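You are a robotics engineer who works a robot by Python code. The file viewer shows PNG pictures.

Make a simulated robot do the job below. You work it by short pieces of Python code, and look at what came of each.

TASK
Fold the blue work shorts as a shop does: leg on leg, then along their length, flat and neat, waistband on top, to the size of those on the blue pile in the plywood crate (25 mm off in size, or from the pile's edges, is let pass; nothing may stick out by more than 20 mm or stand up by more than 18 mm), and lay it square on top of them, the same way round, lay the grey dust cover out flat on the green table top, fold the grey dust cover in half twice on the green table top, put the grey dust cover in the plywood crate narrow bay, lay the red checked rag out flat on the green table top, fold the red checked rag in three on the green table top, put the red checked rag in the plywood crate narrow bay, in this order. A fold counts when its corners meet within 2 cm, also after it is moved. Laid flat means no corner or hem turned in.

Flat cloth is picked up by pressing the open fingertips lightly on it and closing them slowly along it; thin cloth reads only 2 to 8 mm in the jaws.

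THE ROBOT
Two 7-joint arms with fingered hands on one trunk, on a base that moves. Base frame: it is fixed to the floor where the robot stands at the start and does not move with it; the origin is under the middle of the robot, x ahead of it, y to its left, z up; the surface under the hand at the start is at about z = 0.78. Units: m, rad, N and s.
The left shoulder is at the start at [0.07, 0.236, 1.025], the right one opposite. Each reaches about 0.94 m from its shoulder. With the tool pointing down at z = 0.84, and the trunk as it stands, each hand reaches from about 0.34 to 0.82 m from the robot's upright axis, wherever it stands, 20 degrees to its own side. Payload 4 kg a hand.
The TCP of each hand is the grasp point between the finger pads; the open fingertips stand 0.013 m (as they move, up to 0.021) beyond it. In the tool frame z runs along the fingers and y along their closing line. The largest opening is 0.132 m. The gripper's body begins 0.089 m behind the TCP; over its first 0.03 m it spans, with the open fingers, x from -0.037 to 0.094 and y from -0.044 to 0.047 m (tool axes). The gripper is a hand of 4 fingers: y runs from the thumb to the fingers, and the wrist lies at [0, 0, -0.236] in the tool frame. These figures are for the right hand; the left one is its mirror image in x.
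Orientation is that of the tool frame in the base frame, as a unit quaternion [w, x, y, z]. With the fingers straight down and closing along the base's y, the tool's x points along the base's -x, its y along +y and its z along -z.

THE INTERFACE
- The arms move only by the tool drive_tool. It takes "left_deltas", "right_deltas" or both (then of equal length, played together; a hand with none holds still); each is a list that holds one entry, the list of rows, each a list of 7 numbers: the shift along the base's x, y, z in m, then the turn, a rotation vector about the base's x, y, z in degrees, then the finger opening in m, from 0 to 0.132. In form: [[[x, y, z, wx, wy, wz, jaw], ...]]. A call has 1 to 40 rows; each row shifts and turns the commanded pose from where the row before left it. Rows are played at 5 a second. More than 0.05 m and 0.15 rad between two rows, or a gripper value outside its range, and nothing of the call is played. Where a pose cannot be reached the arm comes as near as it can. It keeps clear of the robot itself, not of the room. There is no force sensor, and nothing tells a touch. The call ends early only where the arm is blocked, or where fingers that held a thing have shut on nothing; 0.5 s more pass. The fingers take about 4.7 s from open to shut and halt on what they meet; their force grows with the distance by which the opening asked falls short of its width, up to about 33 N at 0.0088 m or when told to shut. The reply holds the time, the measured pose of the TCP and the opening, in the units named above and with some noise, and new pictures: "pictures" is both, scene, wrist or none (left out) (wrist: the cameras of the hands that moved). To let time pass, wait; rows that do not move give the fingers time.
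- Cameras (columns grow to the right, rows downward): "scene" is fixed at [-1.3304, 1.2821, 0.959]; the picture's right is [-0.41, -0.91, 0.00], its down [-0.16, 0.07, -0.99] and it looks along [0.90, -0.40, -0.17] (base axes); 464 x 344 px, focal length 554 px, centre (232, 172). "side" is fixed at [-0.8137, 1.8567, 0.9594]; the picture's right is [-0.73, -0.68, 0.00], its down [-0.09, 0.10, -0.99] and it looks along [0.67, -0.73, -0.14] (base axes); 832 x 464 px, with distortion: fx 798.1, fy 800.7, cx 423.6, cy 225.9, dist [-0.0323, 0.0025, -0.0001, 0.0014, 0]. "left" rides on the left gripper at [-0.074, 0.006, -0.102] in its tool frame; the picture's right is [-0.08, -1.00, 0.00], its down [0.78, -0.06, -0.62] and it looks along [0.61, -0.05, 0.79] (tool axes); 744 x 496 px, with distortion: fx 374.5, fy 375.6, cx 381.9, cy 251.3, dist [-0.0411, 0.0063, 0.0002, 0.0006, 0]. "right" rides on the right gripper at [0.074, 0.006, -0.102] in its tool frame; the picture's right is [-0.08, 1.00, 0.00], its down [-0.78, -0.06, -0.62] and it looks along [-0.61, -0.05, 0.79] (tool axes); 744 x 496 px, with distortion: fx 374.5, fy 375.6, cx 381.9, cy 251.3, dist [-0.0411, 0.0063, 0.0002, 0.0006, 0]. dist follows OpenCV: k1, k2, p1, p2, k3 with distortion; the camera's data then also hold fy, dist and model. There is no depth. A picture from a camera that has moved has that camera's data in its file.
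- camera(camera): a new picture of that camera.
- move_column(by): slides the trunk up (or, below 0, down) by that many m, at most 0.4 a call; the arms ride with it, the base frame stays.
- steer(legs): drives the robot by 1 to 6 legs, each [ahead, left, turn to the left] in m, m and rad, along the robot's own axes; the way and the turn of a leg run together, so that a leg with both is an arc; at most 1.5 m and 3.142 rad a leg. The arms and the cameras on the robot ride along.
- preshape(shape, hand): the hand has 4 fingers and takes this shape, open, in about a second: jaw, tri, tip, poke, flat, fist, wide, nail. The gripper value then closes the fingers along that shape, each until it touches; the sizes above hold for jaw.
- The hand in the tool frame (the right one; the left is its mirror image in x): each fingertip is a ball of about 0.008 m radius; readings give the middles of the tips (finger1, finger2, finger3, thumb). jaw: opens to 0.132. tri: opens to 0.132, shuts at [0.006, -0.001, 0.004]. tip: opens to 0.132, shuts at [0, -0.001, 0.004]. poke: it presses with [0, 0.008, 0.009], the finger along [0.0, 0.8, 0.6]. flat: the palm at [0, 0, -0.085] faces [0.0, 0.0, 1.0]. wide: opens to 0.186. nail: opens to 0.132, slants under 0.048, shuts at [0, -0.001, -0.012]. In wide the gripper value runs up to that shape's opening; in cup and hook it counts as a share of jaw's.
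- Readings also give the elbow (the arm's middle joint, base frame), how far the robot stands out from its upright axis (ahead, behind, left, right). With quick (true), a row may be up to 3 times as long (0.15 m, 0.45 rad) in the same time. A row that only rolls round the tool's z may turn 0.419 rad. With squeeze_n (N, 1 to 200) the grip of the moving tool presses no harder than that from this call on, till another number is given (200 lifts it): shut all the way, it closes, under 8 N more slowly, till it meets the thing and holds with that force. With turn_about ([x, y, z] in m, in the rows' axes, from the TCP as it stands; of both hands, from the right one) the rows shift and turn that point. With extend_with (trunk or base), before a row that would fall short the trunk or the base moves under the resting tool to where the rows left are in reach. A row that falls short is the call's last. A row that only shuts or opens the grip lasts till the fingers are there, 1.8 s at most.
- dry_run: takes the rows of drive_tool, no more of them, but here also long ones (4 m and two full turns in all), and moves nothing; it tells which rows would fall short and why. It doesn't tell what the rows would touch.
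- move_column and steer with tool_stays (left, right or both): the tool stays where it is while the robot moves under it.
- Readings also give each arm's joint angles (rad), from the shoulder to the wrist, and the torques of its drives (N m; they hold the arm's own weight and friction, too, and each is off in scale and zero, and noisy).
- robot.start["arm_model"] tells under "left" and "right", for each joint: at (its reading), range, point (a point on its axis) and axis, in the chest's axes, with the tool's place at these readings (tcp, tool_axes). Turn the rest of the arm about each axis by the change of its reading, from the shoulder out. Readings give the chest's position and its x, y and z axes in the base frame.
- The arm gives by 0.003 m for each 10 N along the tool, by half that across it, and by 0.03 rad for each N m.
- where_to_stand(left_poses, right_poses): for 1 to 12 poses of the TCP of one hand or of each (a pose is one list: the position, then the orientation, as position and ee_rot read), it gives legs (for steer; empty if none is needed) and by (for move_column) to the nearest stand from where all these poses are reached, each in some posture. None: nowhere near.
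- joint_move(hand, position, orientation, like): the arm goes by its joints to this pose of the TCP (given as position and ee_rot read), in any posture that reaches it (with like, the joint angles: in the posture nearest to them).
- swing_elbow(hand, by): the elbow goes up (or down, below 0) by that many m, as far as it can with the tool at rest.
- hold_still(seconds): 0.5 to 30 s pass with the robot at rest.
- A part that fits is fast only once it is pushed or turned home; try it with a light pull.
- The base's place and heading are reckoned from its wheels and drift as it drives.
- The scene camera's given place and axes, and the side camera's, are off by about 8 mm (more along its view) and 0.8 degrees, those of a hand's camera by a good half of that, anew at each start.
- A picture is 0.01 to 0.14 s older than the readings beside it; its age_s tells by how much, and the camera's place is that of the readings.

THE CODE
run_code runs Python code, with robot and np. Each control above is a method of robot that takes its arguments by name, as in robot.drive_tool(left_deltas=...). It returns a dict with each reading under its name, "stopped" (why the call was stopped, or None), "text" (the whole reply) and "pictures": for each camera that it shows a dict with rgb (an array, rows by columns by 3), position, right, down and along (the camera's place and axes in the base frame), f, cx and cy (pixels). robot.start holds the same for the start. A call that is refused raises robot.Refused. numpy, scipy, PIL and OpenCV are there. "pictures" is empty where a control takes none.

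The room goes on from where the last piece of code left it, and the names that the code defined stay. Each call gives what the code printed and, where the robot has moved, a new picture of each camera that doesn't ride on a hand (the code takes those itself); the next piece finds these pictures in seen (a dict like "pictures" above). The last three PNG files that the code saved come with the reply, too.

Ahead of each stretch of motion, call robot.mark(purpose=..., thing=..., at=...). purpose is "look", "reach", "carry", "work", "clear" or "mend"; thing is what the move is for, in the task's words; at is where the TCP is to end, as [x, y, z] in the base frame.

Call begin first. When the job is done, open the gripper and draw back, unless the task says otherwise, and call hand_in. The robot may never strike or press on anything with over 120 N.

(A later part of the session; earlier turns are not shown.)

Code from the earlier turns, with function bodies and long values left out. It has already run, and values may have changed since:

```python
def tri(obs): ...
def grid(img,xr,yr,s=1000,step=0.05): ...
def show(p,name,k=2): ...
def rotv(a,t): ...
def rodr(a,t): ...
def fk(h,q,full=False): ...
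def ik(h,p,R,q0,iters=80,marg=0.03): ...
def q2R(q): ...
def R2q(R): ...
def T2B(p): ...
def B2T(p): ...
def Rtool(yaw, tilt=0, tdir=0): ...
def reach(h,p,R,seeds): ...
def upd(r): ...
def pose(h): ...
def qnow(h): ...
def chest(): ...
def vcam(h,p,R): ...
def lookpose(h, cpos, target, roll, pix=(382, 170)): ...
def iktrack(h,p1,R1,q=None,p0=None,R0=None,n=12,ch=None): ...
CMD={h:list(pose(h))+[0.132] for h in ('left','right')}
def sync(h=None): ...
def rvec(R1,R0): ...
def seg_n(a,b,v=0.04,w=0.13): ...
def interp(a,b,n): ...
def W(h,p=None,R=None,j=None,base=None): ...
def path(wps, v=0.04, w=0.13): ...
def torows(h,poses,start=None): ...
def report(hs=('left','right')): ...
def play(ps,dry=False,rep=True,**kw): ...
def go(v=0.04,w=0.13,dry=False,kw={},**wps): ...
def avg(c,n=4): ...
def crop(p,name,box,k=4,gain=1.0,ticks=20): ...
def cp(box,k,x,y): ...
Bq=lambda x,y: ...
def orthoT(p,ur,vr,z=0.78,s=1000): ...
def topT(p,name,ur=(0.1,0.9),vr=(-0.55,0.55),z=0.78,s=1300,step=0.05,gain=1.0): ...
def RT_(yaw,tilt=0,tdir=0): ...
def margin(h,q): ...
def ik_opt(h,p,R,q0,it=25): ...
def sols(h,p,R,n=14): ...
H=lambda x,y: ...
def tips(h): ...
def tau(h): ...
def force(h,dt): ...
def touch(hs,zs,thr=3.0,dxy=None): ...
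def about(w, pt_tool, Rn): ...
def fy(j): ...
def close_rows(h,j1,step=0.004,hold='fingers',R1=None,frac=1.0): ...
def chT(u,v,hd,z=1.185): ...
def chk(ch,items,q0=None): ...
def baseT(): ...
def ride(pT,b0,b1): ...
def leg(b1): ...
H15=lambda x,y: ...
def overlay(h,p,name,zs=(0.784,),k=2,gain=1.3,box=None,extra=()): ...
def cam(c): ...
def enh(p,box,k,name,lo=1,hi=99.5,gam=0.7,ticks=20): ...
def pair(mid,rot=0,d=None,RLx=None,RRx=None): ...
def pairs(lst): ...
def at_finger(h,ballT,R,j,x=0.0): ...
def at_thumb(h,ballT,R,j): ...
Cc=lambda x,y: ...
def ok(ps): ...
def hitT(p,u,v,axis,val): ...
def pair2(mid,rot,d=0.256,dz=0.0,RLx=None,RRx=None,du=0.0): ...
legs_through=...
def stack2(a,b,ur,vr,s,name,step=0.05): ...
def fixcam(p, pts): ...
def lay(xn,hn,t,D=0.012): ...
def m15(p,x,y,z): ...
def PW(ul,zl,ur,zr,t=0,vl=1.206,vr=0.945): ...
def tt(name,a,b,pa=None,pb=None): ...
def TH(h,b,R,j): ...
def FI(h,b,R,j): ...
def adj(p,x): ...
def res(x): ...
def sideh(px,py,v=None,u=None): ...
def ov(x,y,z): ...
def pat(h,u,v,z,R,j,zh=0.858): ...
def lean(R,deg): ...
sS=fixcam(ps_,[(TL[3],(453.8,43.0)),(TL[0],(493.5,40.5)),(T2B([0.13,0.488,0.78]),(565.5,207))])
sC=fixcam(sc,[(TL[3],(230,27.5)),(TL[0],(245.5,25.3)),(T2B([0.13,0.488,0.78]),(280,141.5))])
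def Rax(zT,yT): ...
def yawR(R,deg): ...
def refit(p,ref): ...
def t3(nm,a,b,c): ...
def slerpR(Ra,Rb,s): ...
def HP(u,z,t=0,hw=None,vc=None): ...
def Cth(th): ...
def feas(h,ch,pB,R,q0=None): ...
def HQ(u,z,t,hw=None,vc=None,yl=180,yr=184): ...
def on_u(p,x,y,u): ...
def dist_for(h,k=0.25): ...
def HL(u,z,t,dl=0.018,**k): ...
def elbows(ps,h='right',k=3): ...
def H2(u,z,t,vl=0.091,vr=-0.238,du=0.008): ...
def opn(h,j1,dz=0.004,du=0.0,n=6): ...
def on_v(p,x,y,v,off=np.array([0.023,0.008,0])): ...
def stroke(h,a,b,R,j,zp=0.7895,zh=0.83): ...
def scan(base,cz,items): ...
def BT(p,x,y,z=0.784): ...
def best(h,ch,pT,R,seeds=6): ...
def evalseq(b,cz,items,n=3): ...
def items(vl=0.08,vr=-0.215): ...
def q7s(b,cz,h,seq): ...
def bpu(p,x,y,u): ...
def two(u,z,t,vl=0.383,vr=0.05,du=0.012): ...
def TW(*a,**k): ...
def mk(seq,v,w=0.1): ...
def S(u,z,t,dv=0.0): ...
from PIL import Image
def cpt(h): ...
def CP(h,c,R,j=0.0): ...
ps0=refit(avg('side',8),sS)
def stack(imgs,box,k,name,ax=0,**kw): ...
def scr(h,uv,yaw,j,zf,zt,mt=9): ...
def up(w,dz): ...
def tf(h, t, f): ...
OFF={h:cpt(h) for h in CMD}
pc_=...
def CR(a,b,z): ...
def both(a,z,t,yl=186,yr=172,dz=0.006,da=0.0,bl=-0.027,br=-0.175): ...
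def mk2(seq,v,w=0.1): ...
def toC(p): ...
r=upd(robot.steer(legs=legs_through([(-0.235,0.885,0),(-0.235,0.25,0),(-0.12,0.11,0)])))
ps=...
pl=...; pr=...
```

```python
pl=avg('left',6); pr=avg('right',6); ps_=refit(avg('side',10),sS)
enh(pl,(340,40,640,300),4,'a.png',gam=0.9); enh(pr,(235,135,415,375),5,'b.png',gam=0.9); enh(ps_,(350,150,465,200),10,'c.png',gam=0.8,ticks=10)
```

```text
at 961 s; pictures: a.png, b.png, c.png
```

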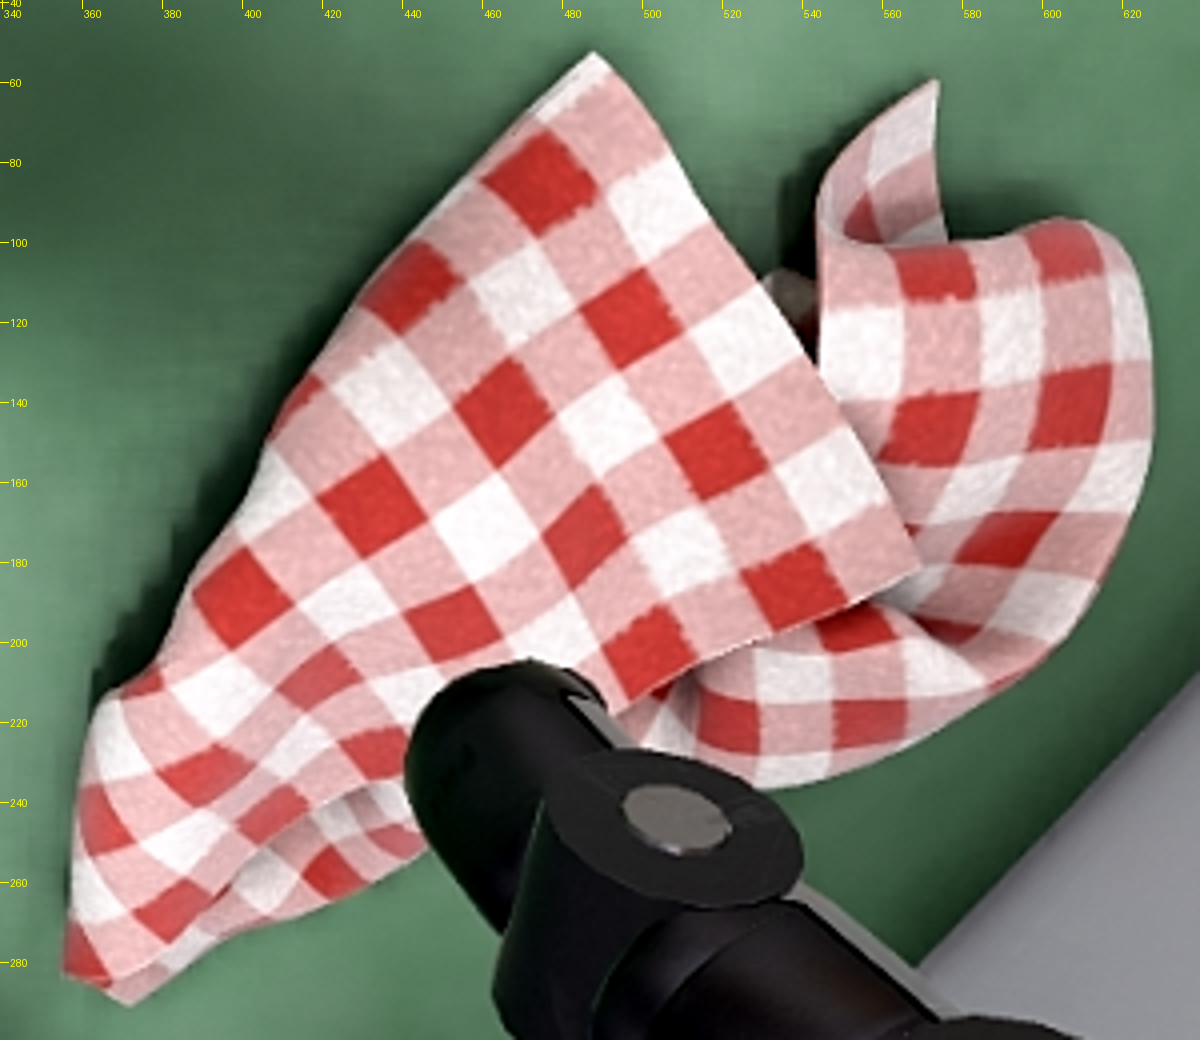

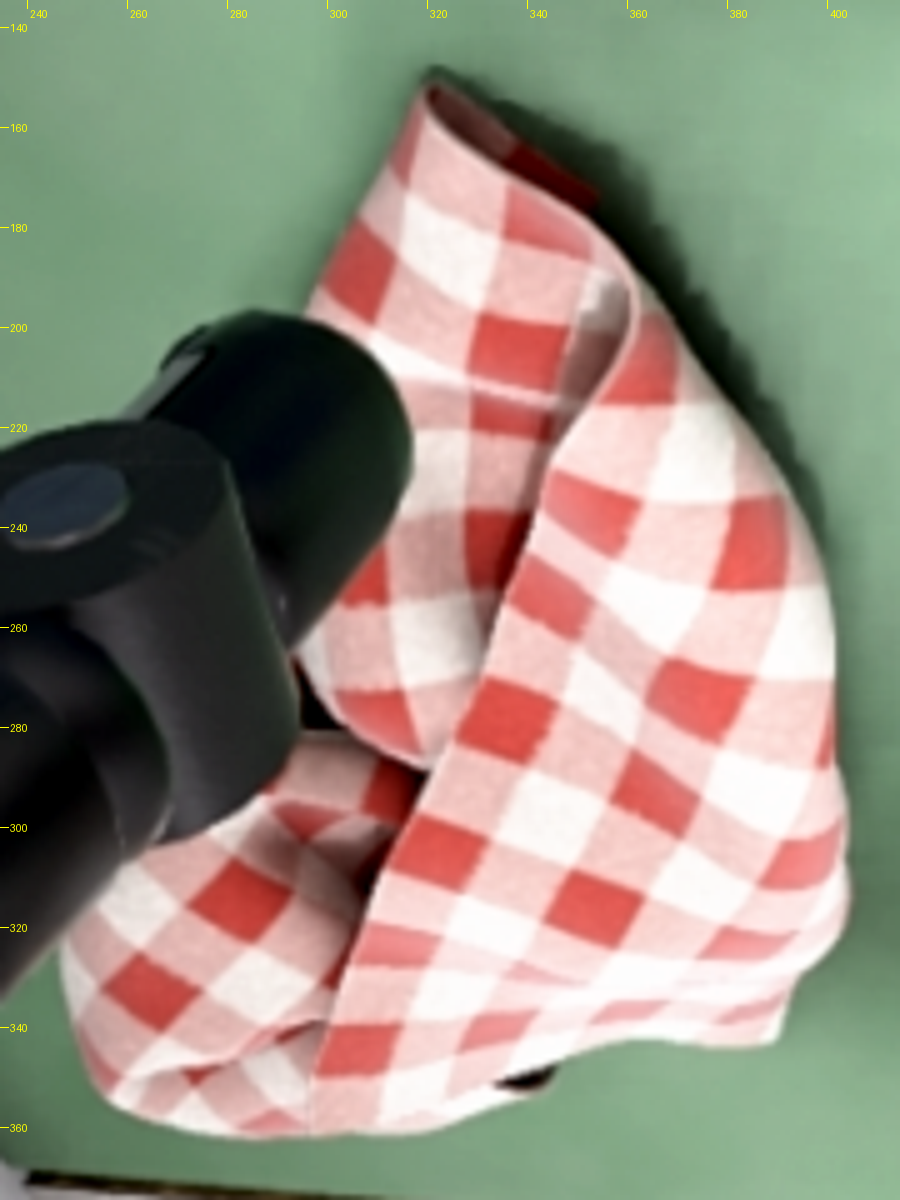

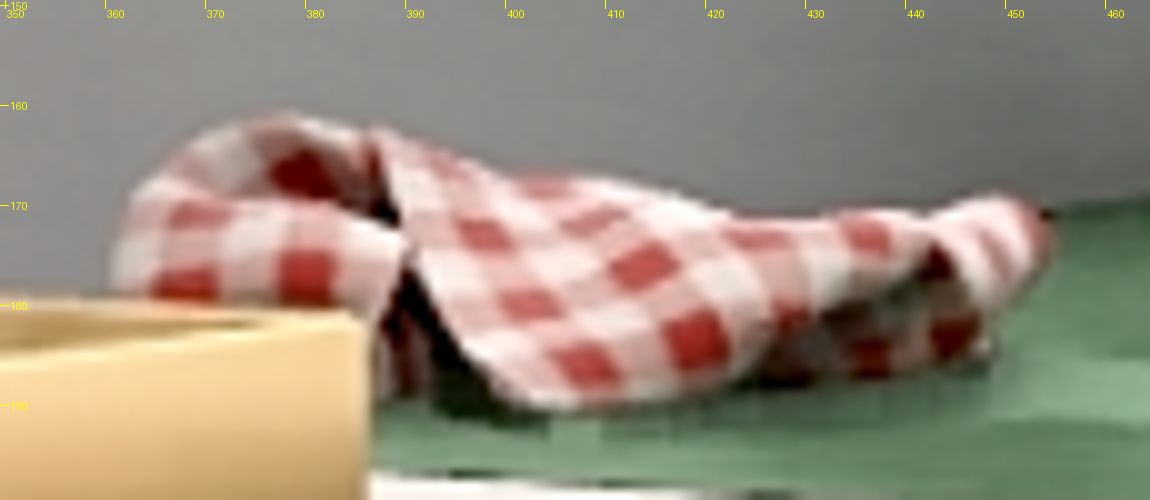

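```python
for n,a,b in [('C1',(569.5,181),(296,361)),('foldL',(488,52),(389,343)),('red1',(537,186),(306,345)),('red2',(502,203),(313,324)),('redA',(518,152),(333,340)),('tip',(372,290),(319,152)),('bundle red',(553,196),(297,334)),('bundle red2',(556,220),(283,315))]:
    tt(n,a,b)
print('C2',BT(pl,574,59,0.783),BT(pl,574,59,0.79),'C3',BT(pr,354,174,0.783))
def tt2(name,a,b,pa,pb):
    X,e=tri([(pa,*a),(pb,*b)]); print(name,np.round(B2T(X),3),e)
```

```text
C1 [0.645 0.296 0.841] [array([0.6, 0.3]), array([ 0.4, -0.3])]
foldL [0.573 0.347 0.779] [array([0.7, 0.3]), array([ 0.5, -0.2])]
red1 [0.631 0.282 0.831] [array([1.1, 0.7]), array([ 0.9, -0.5])]
red2 [0.617 0.259 0.825] [array([0.9, 0.5]), array([ 0.8, -0.4])]
redA [0.613 0.297 0.814] [array([1. , 0.5]), array([ 0.8, -0.4])]
tip [0.565 0.11  0.786] [array([1.6, 0.8]), array([ 2.5, -0.9])]
bundle red [0.647 0.277 0.827] [array([-6. , -3.3]), array([-4.4,  3. ])]
bundle red2 [0.661 0.257 0.823] [array([-11.9,  -6.6]), array([-9.3,  6.6])]
C2 [0.637 0.364 0.783] [0.631 0.364 0.79 ] C3 [0.548 0.133 0.783]
at 961 s; pictures: none, as the robot has not moved
```

```python
r=upd(robot.steer(legs=legs_through([(-0.02,0.09,0)]))); print(r['stopped']); sync()
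for h in CMD: CMD[h][2]=0.045
ps=path({'left':[(T2B([0.635,0.295,0.895]),RT_(185,0,0),0.036)],'right':[(T2B([0.56,0.09,0.92]),RT_(172,5,0),0.045)]},v=0.02)
if ok(ps):
    play(ps); print(baseT())
    pl=avg('left',5); pr=avg('right',5)
    Image.fromarray(np.hstack([pl['rgb'],pr['rgb']])).save('b.png')
```

```text
None
every row is in reach
left fingertips at the last pose, as now bent (base frame): [[0.46, 0.407, 0.907], [0.536, 0.405, 0.89], [0.472, 0.362, 0.908], [0.596, 0.422, 0.891]]
right fingertips at the last pose, as now bent (base frame): [[0.43, 0.169, 0.923], [0.501, 0.196, 0.912], [0.432, 0.215, 0.921], [0.564, 0.199, 0.919]]
left pos [0.5646 0.4136 0.895 ] T [0.6347 0.295  0.895 ] err [-0.3 -0.1  0. ] roterr [-0.   0.2 -0.2] jaw 0.0364 q [ 1.81  0.32 -2.21  1.13 -1.14  0.43 -0.65] elbowT [0.38 0.41 1.3 ]
right pos [0.5324 0.1978 0.9197] T [0.5608 0.0896 0.9197] err [ 0.9 -0.2 -0.3] roterr [-0.1 -0.2 -0.4] jaw 0.0454 q [ 1.83  0.08 -2.    1.39 -1.2   0.24 -0.11] elbowT [ 0.38 -0.14  1.31]
t 964.8 base [-0.0422, 0.0819, 0.192] chest [-0.0378, 0.0842, 1.2367]
(np.float64(-0.02056856874784198), np.float64(0.08997451850199198), np.float64(-0.06647983273819058))
at 965 s; pictures: scene, side, b.png
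```

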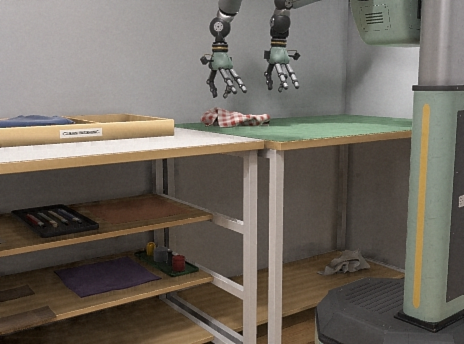

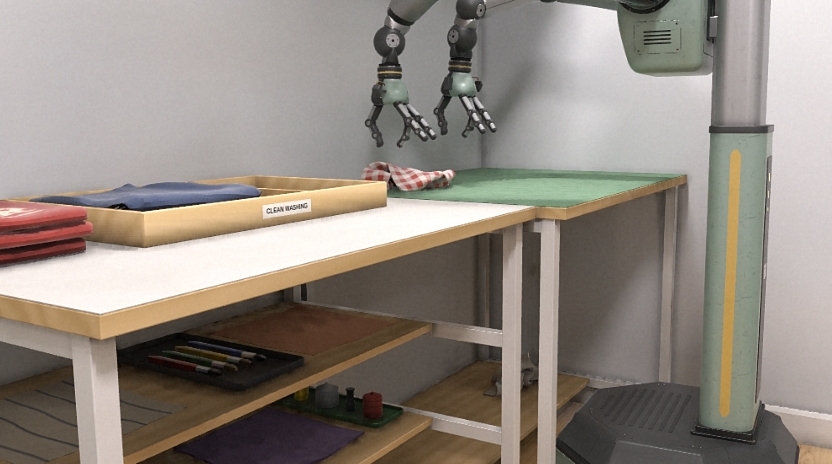

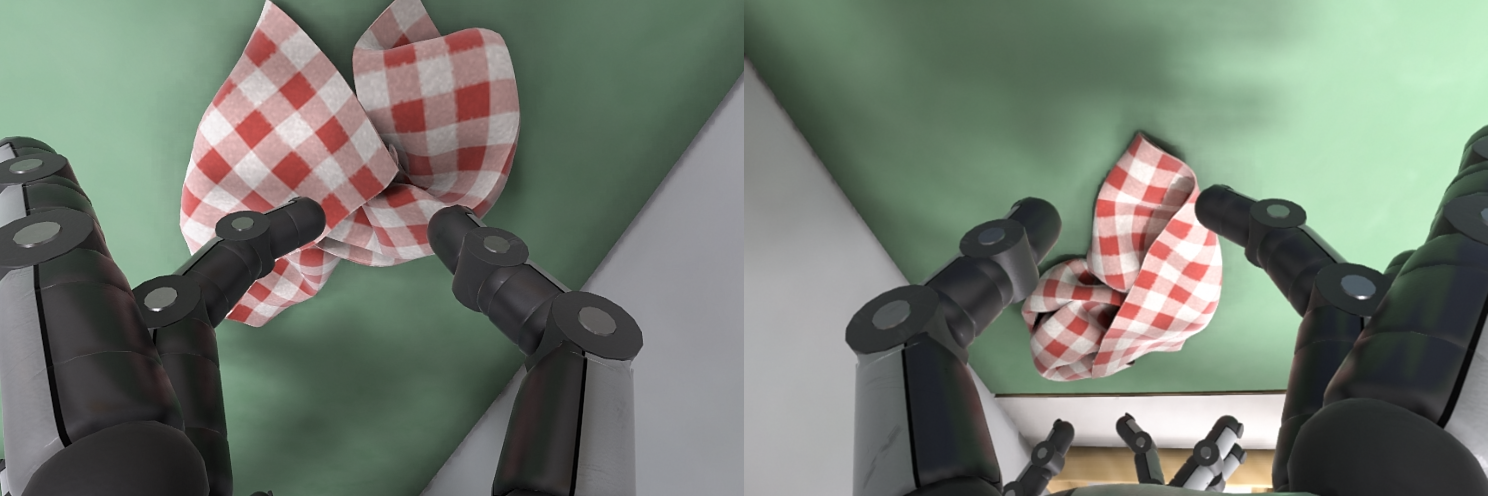

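```python
enh(pl,(300,60,540,290),4,'a.png',gam=0.9,ticks=10); enh(pr,(270,250,420,390),7,'b.png',gam=0.9,ticks=10)
```

```text
at 965 s; pictures: a.png, b.png
```

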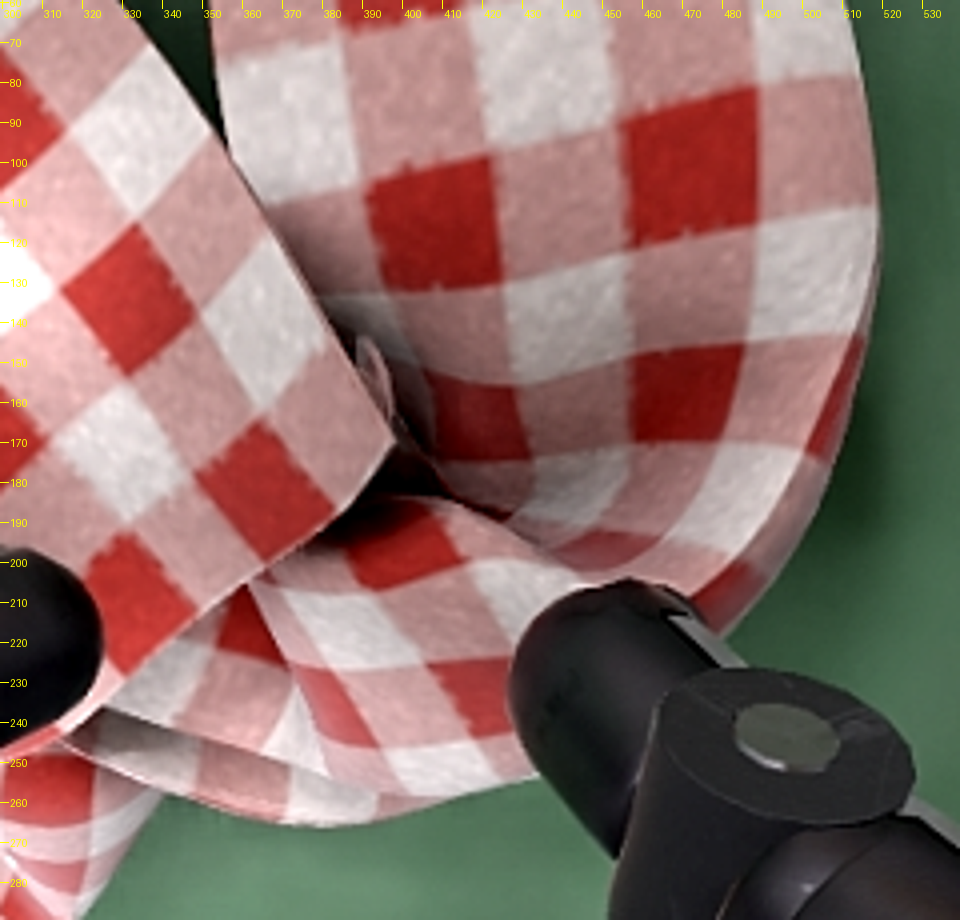

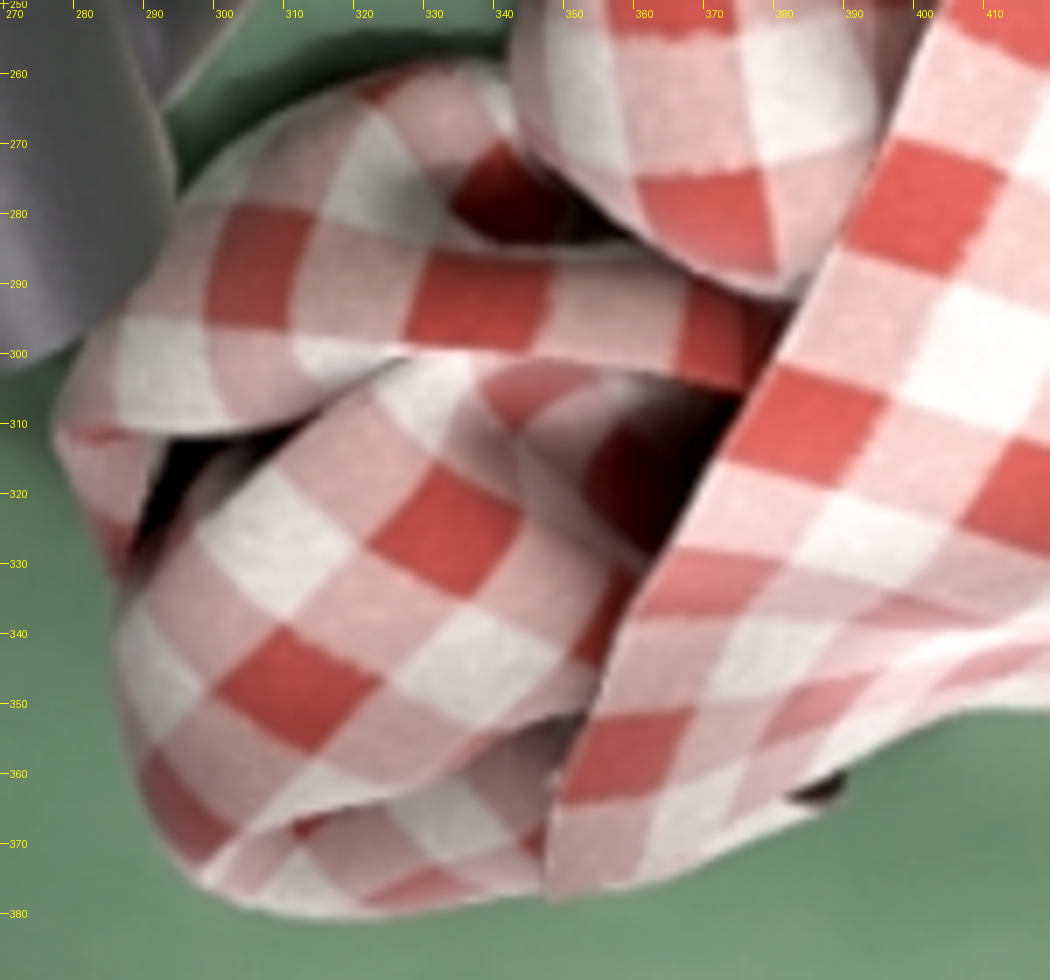

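```python
tt('C1',(398,169),(347.5,378)); tt('red1',(366,182),(358,357)); tt('red2',(332,211),(369,332))
tt('ridge red',(400,195),(338,356)); tt('ridge white',(436,207),(318,362)); tt('ridge red2',(422,234),(312,348)); tt('hollow red',(472,160),(329,376)); tt('ridge red3',(382,238),(333,325))
```

```text
C1 [0.644 0.295 0.842] [array([1.8, 0.9]), array([ 1.1, -0.2])]
red1 [0.632 0.28  0.832] [array([2.5, 1.2]), array([ 1.6, -0.1])]
red2 [0.617 0.257 0.825] [array([2.8, 1.2]), array([ 2., -0.])]
ridge red [0.649 0.276 0.832] [array([1.7, 0.9]), array([ 1.2, -0.2])]
ridge white [0.667 0.276 0.837] [array([0.9, 0.5]), array([ 0.6, -0.2])]
ridge red2 [0.665 0.257 0.836] [array([2.6, 1.5]), array([ 1.9, -0.5])]
hollow red [0.672 0.303 0.835] [array([-9.8, -5.1]), array([-5.3,  1.4])]
ridge red3 [0.645 0.244 0.825] [array([1.1, 0.6]), array([ 0.9, -0.1])]
at 965 s; pictures: none, as the robot has not moved
```

```python
Rc1=RT_(197,0,0)
ps=path({'left':[FI('left',[0.618,0.290,0.86],Rc1,0.031),FI('left',[0.618,0.290,0.834],Rc1,0.031)]},v=[0.014,0.008])
play(ps,rep=False)
pl=avg('left',2); pr=avg('right',2)
im0=np.hstack([pl['rgb'],pr['rgb']])
Image.fromarray(im0).save('b.png'); print([np.round(B2T(x),4) for x in tips('left')])
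```

```text
[array([0.5352, 0.2895, 0.8518]), array([0.6177, 0.29  , 0.8345]), array([0.5482, 0.2441, 0.8511]), array([0.6626, 0.3038, 0.8359])]
at 967 s; pictures: scene, side, b.png
```

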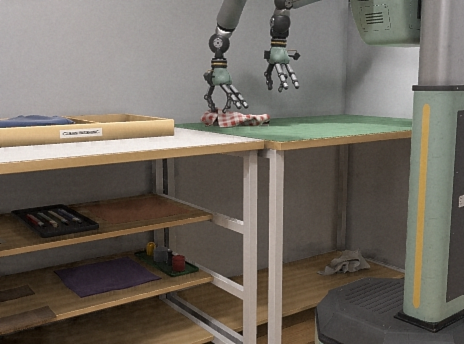

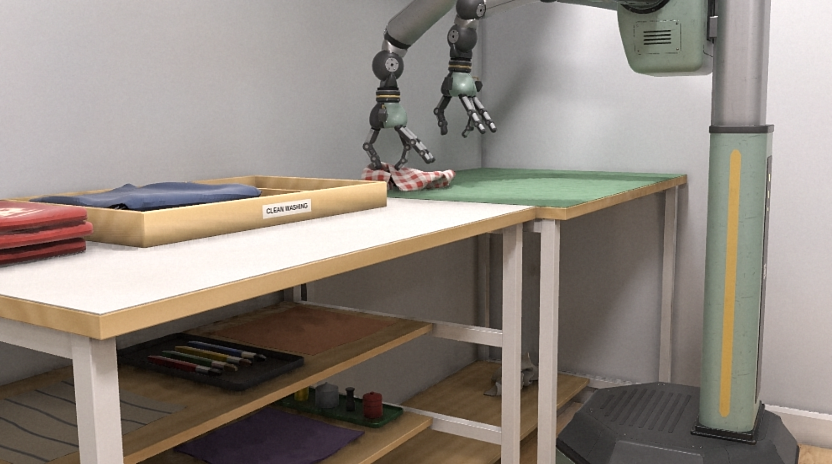

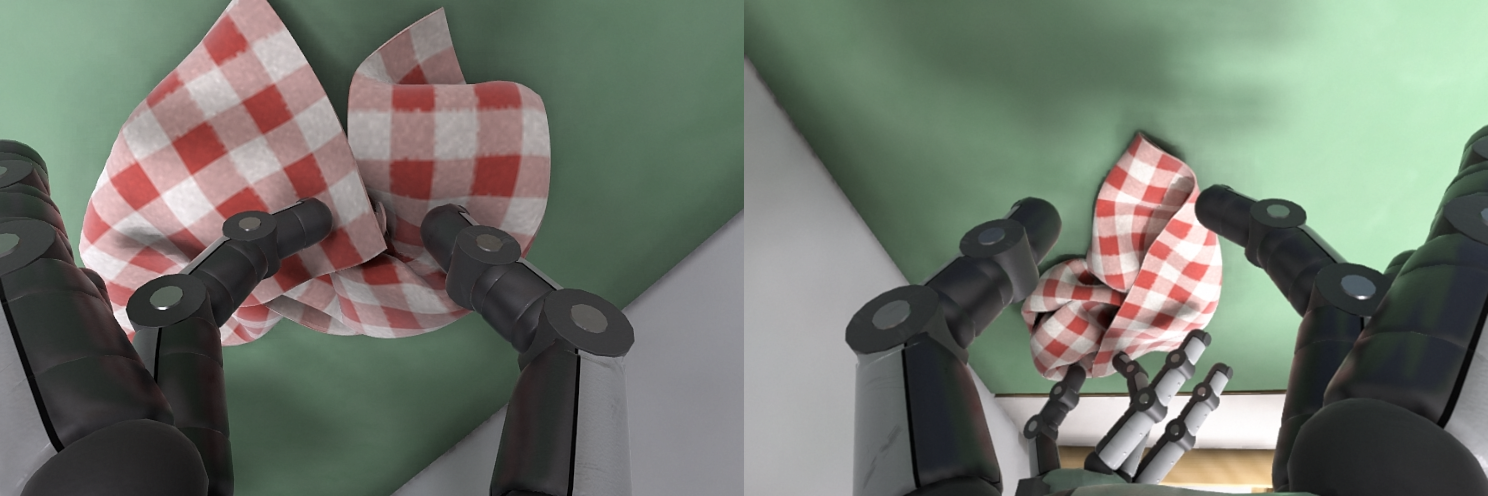

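```python
wl=[FI('left',[0.618+0.001*s,0.2895,0.8335+0.002*max(0,s-0.6)/0.4],RT_(197-5*s,0,0),0.031*(1-s)) for s in np.linspace(0.11,1,9)]
play({'left':wl+[wl[-1]]*2})
pl=avg('left',2); pr=avg('right',2)
Image.fromarray(np.hstack([pl['rgb'],pr['rgb']])).save('b.png'); enh(pl,(290,130,480,320),5,'a.png',gam=0.8)
```

```text
left pos [0.5562 0.4078 0.8415] T [0.6253 0.2909 0.8415] err [-1.  -0.3  1. ] roterr [-0.1  0.2  0.1] jaw 0.007 q [ 1.7   0.32 -2.17  1.12 -1.1   0.35 -0.52] elbowT [0.38 0.41 1.26]
t 969.7 base [-0.0421, 0.0819, 0.192] chest [-0.0379, 0.0842, 1.2367]
at 970 s; pictures: scene, side, b.png, a.png
```

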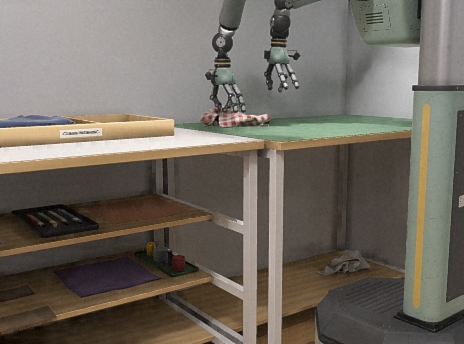

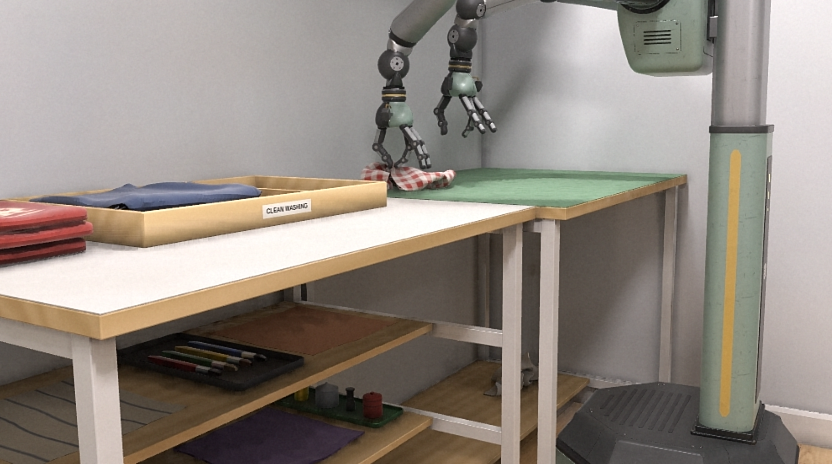

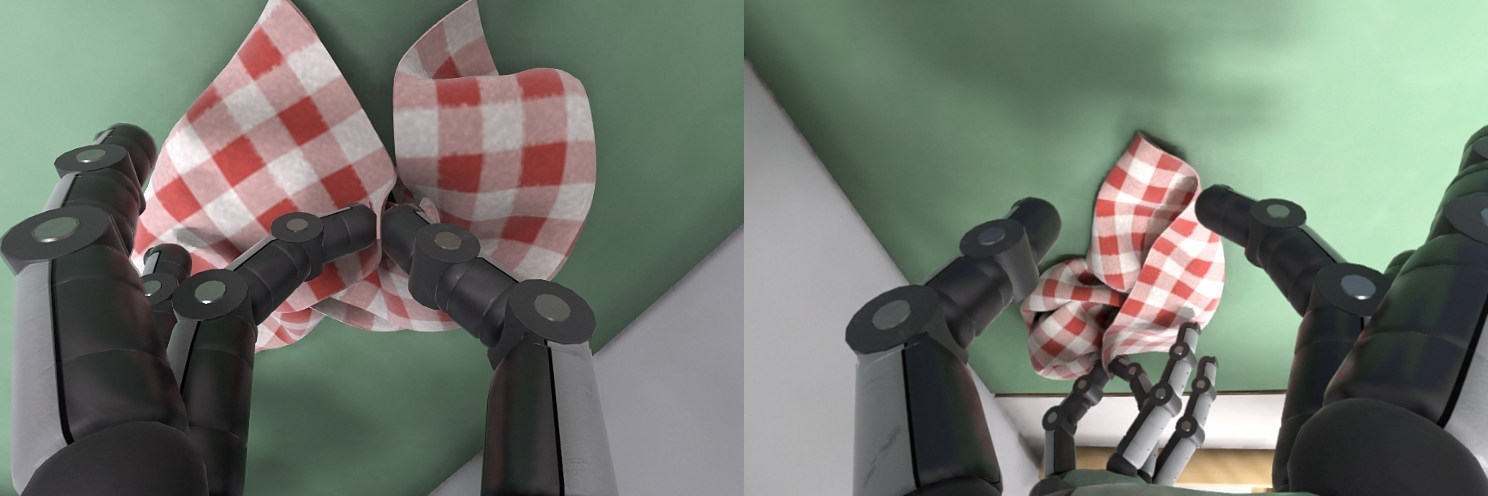

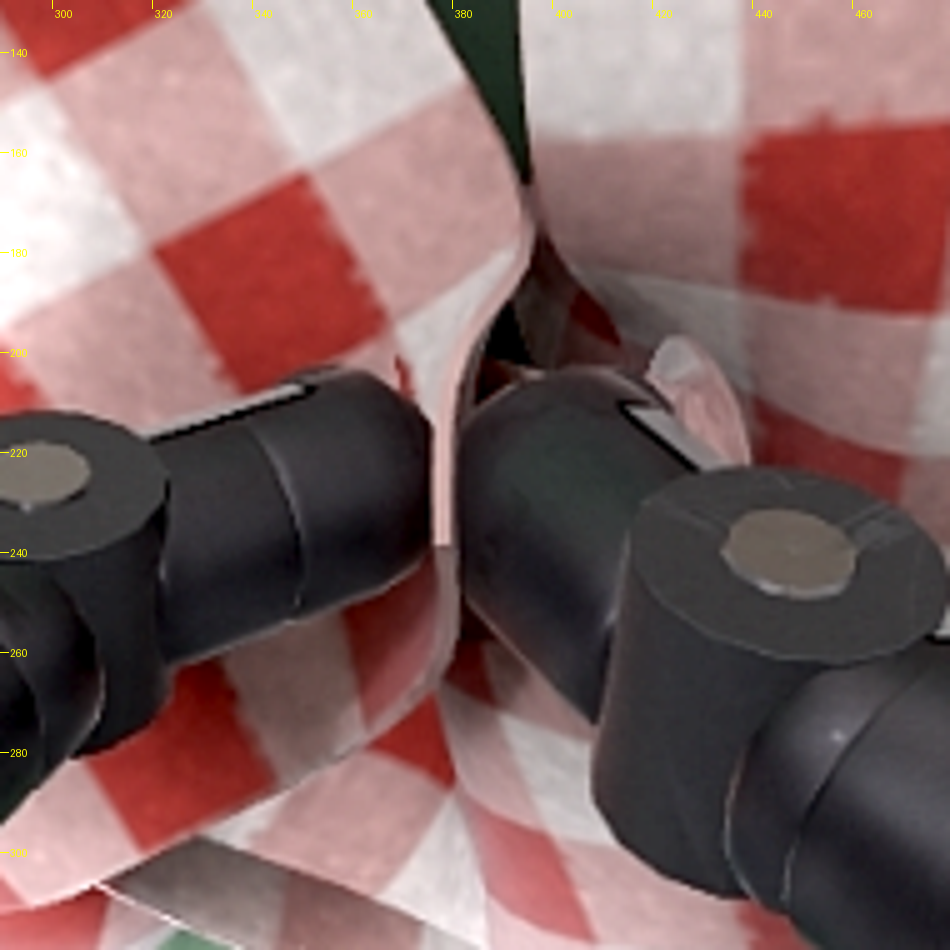

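```python
OFF['left']=cpt('left')
wl=[CP('left',[0.61,0.285,0.875],RT_(190,0,0)),CP('left',[0.545,0.25,1.0],RT_(185,3,0))]
wr=[(T2B([0.55,0.07,0.915]),lean(RT_(175,5,0),6),0.045),(T2B([0.52,0.03,0.89]),lean(RT_(180,5,0),25),0.045)]
ps=path({'left':wl,'right':wr},v=[0.012,0.02]); print(elbows(ps))
if ok(ps):
    robot.mark(purpose='work',thing='red checked rag',at=[float(x) for x in ps['left'][-1][0]])
    play(ps)
    pl=avg('left',3); pr=avg('right',3); ps_=refit(avg('side',4),sS)
    Image.fromarray(np.hstack([pl['rgb'],pr['rgb']])).save('b.png'); enh(ps_,(340,60,500,200),6,'a.png',gam=0.9)
```

```text
[-0.179 -0.23  -0.284 -0.331 -0.331]
every row is in reach
left fingertips at the last pose, as now bent (base frame): [[0.403, 0.351, 0.996], [0.477, 0.349, 1.0], [0.415, 0.307, 0.995], [0.493, 0.354, 1.002]]
right fingertips at the last pose, as now bent (base frame): [[0.407, 0.09, 0.883], [0.473, 0.129, 0.883], [0.403, 0.132, 0.901], [0.536, 0.138, 0.889]]
left pos [0.4825 0.3502 1.0036] T [0.5418 0.2489 1.0036] err [-0.8 -1.3  1.1] roterr [0.  0.3 0.1] jaw 0.0068 q [ 2.08  0.47 -2.08  1.69 -1.24  0.37 -0.3 ] elbowT [0.33 0.46 1.38]
right pos [0.5036 0.1307 0.8909] T [0.5194 0.0295 0.8909] err [-0.4 -0.6  0.9] roterr [ 0.1  0.  -0.2] jaw 0.0454 q [ 1.7   0.64 -1.95  1.8  -0.81  0.12 -0.36] elbowT [ 0.34 -0.33  1.26]
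t 973.7 base [-0.0421, 0.0819, 0.192] chest [-0.0384, 0.0832, 1.2371]
at 974 s; pictures: scene, side, b.png, a.png
```

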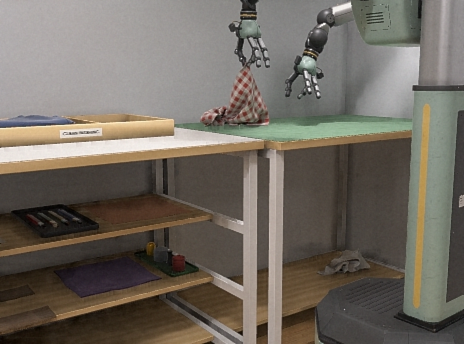

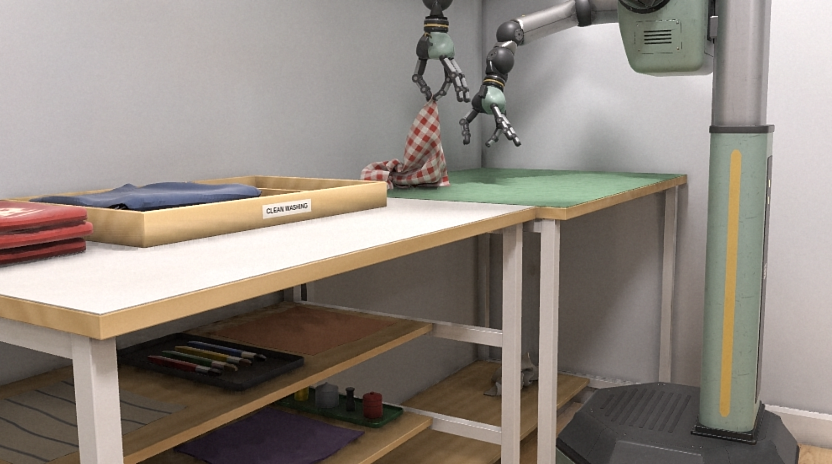

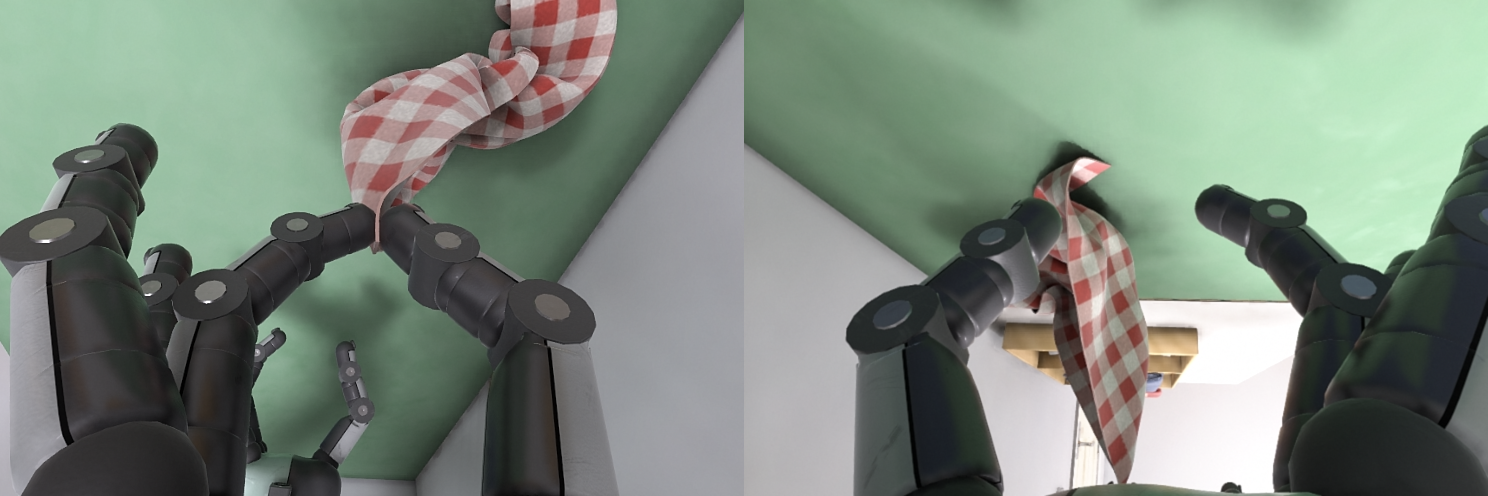

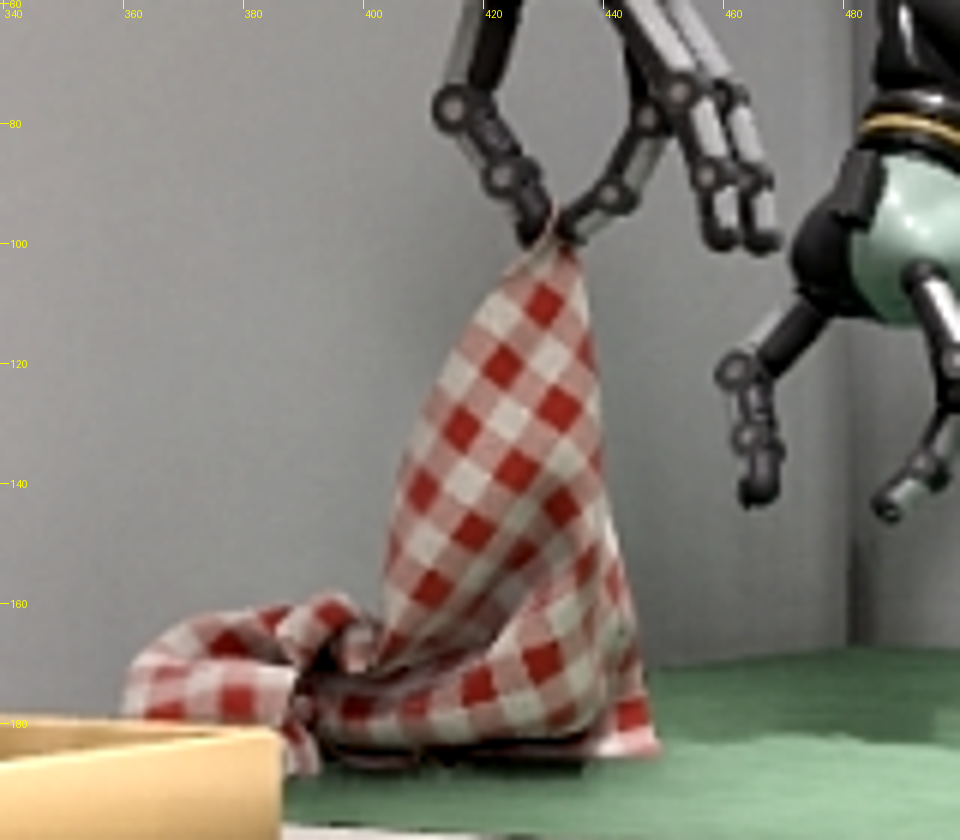

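```python
wl=[CP('left',[0.535,0.225,1.065],RT_(183,5,0))]
ps=path({'left':wl},v=0.012)
if ok(ps):
    play(ps)
    pl=avg('left',3); pr=avg('right',3); ps_=refit(avg('side',4),sS); pc_=refit(avg('scene',4),sC)
    Image.fromarray(np.hstack([pl['rgb'],pr['rgb']])).save('b.png'); enh(ps_,(340,60,500,200),6,'a.png',gam=0.9); enh(pc_,(190,40,320,135),8,'c.png',gam=0.9)
```

```text
every row is in reach
left fingertips at the last pose, as now bent (base frame): [[0.398, 0.328, 1.058], [0.472, 0.323, 1.064], [0.409, 0.283, 1.057], [0.488, 0.327, 1.067]]
left pos [0.4783 0.3244 1.0675] T [0.5326 0.2244 1.0675] err [-0.  -0.7  0.1] roterr [ 0.2  0.4 -0.1] jaw 0.0068 q [ 2.23  0.42 -2.08  1.72 -1.24  0.48 -0.27] elbowT [0.31 0.44 1.43]
t 976.1 base [-0.0422, 0.0819, 0.192] chest [-0.0382, 0.0832, 1.2364]
at 977 s; pictures: scene, side, b.png, a.png, c.png
```

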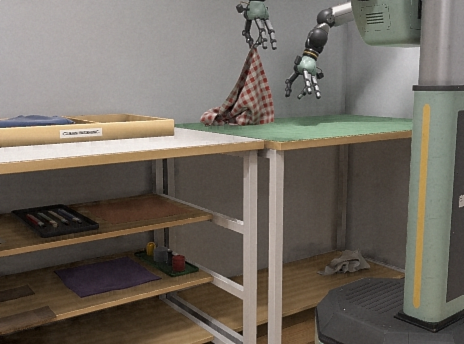

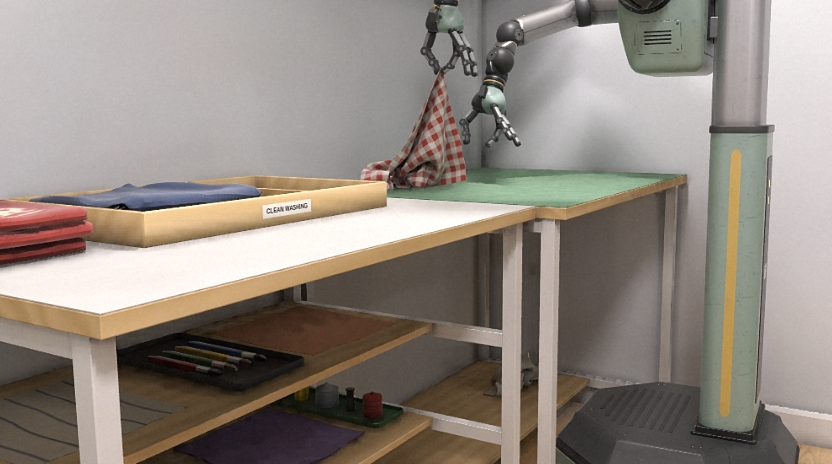

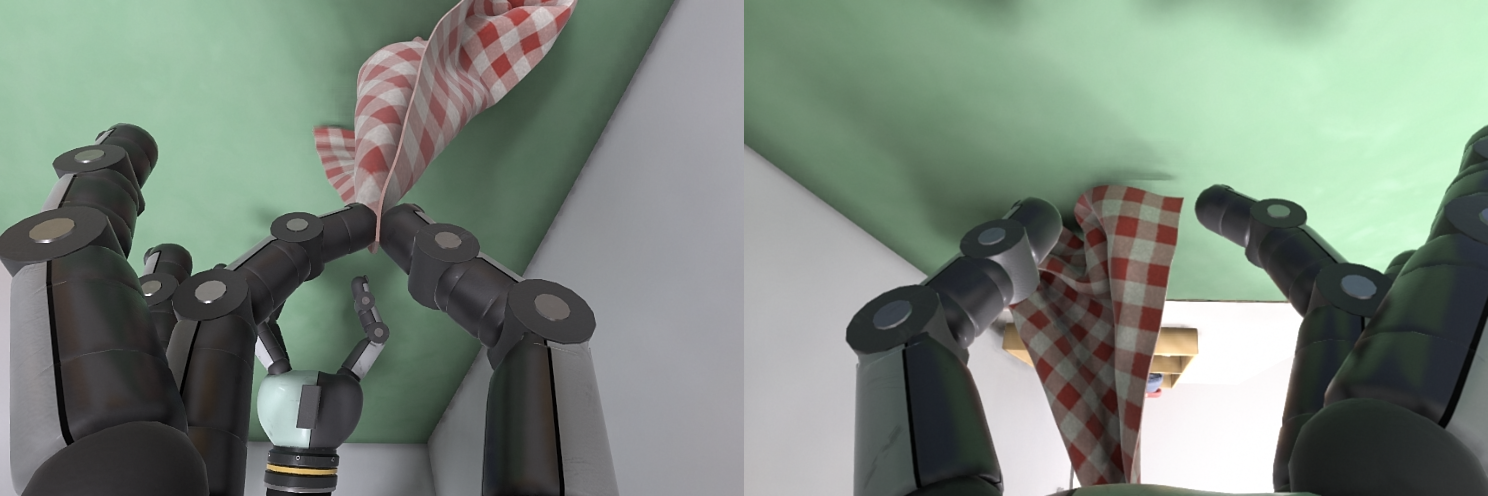

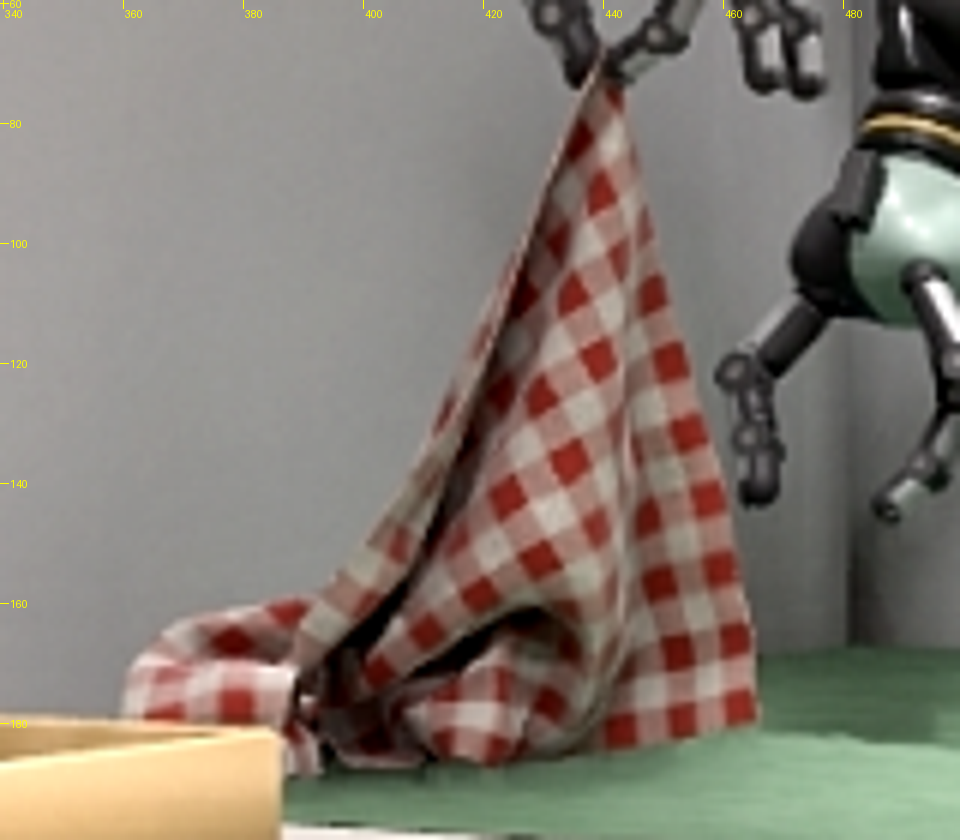

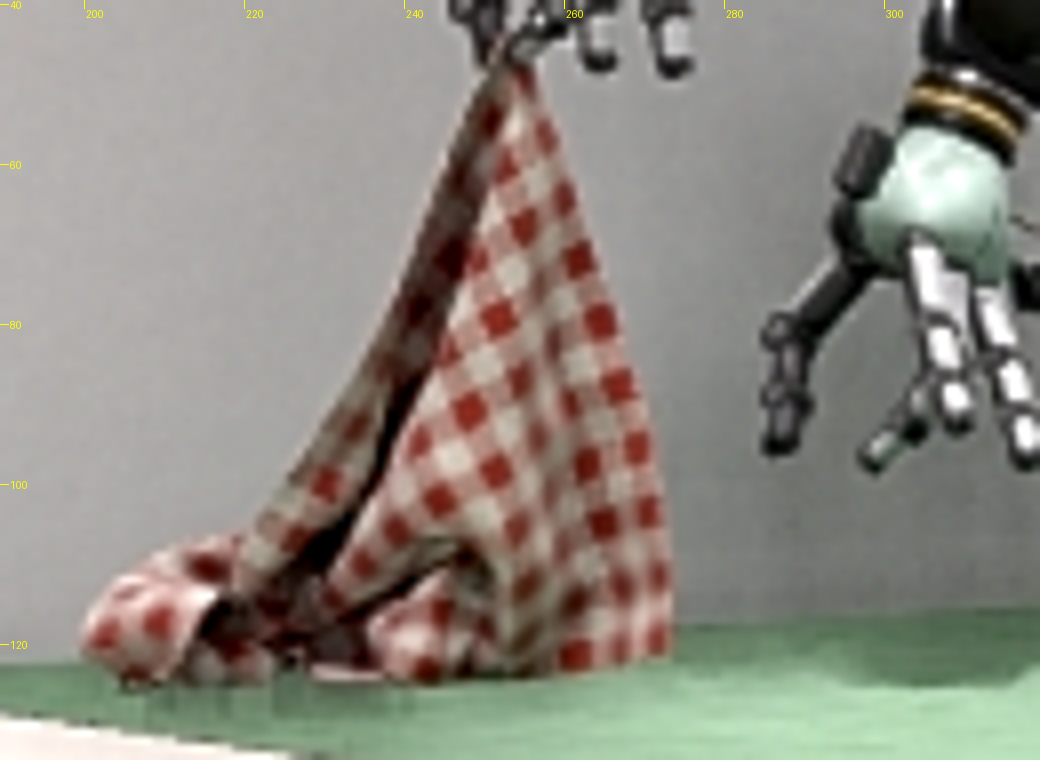

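```python
enh(pl,(295,110,385,220),8,'a.png',gam=0.9,ticks=10); enh(pr,(320,170,460,330),6,'b.png',gam=0.8,ticks=10)
tt('C3',(314,126.5),(439,198)); tt('bottom edge',(352,128),(372,185))
```

```text
C3 [0.495 0.158 0.792] [array([-0.2, -0. ]), array([-0.2,  0. ])]
bottom edge [0.54  0.155 0.781] [array([5.6, 1.3]), array([ 7.7, -0.2])]
at 977 s; pictures: a.png, b.png
```

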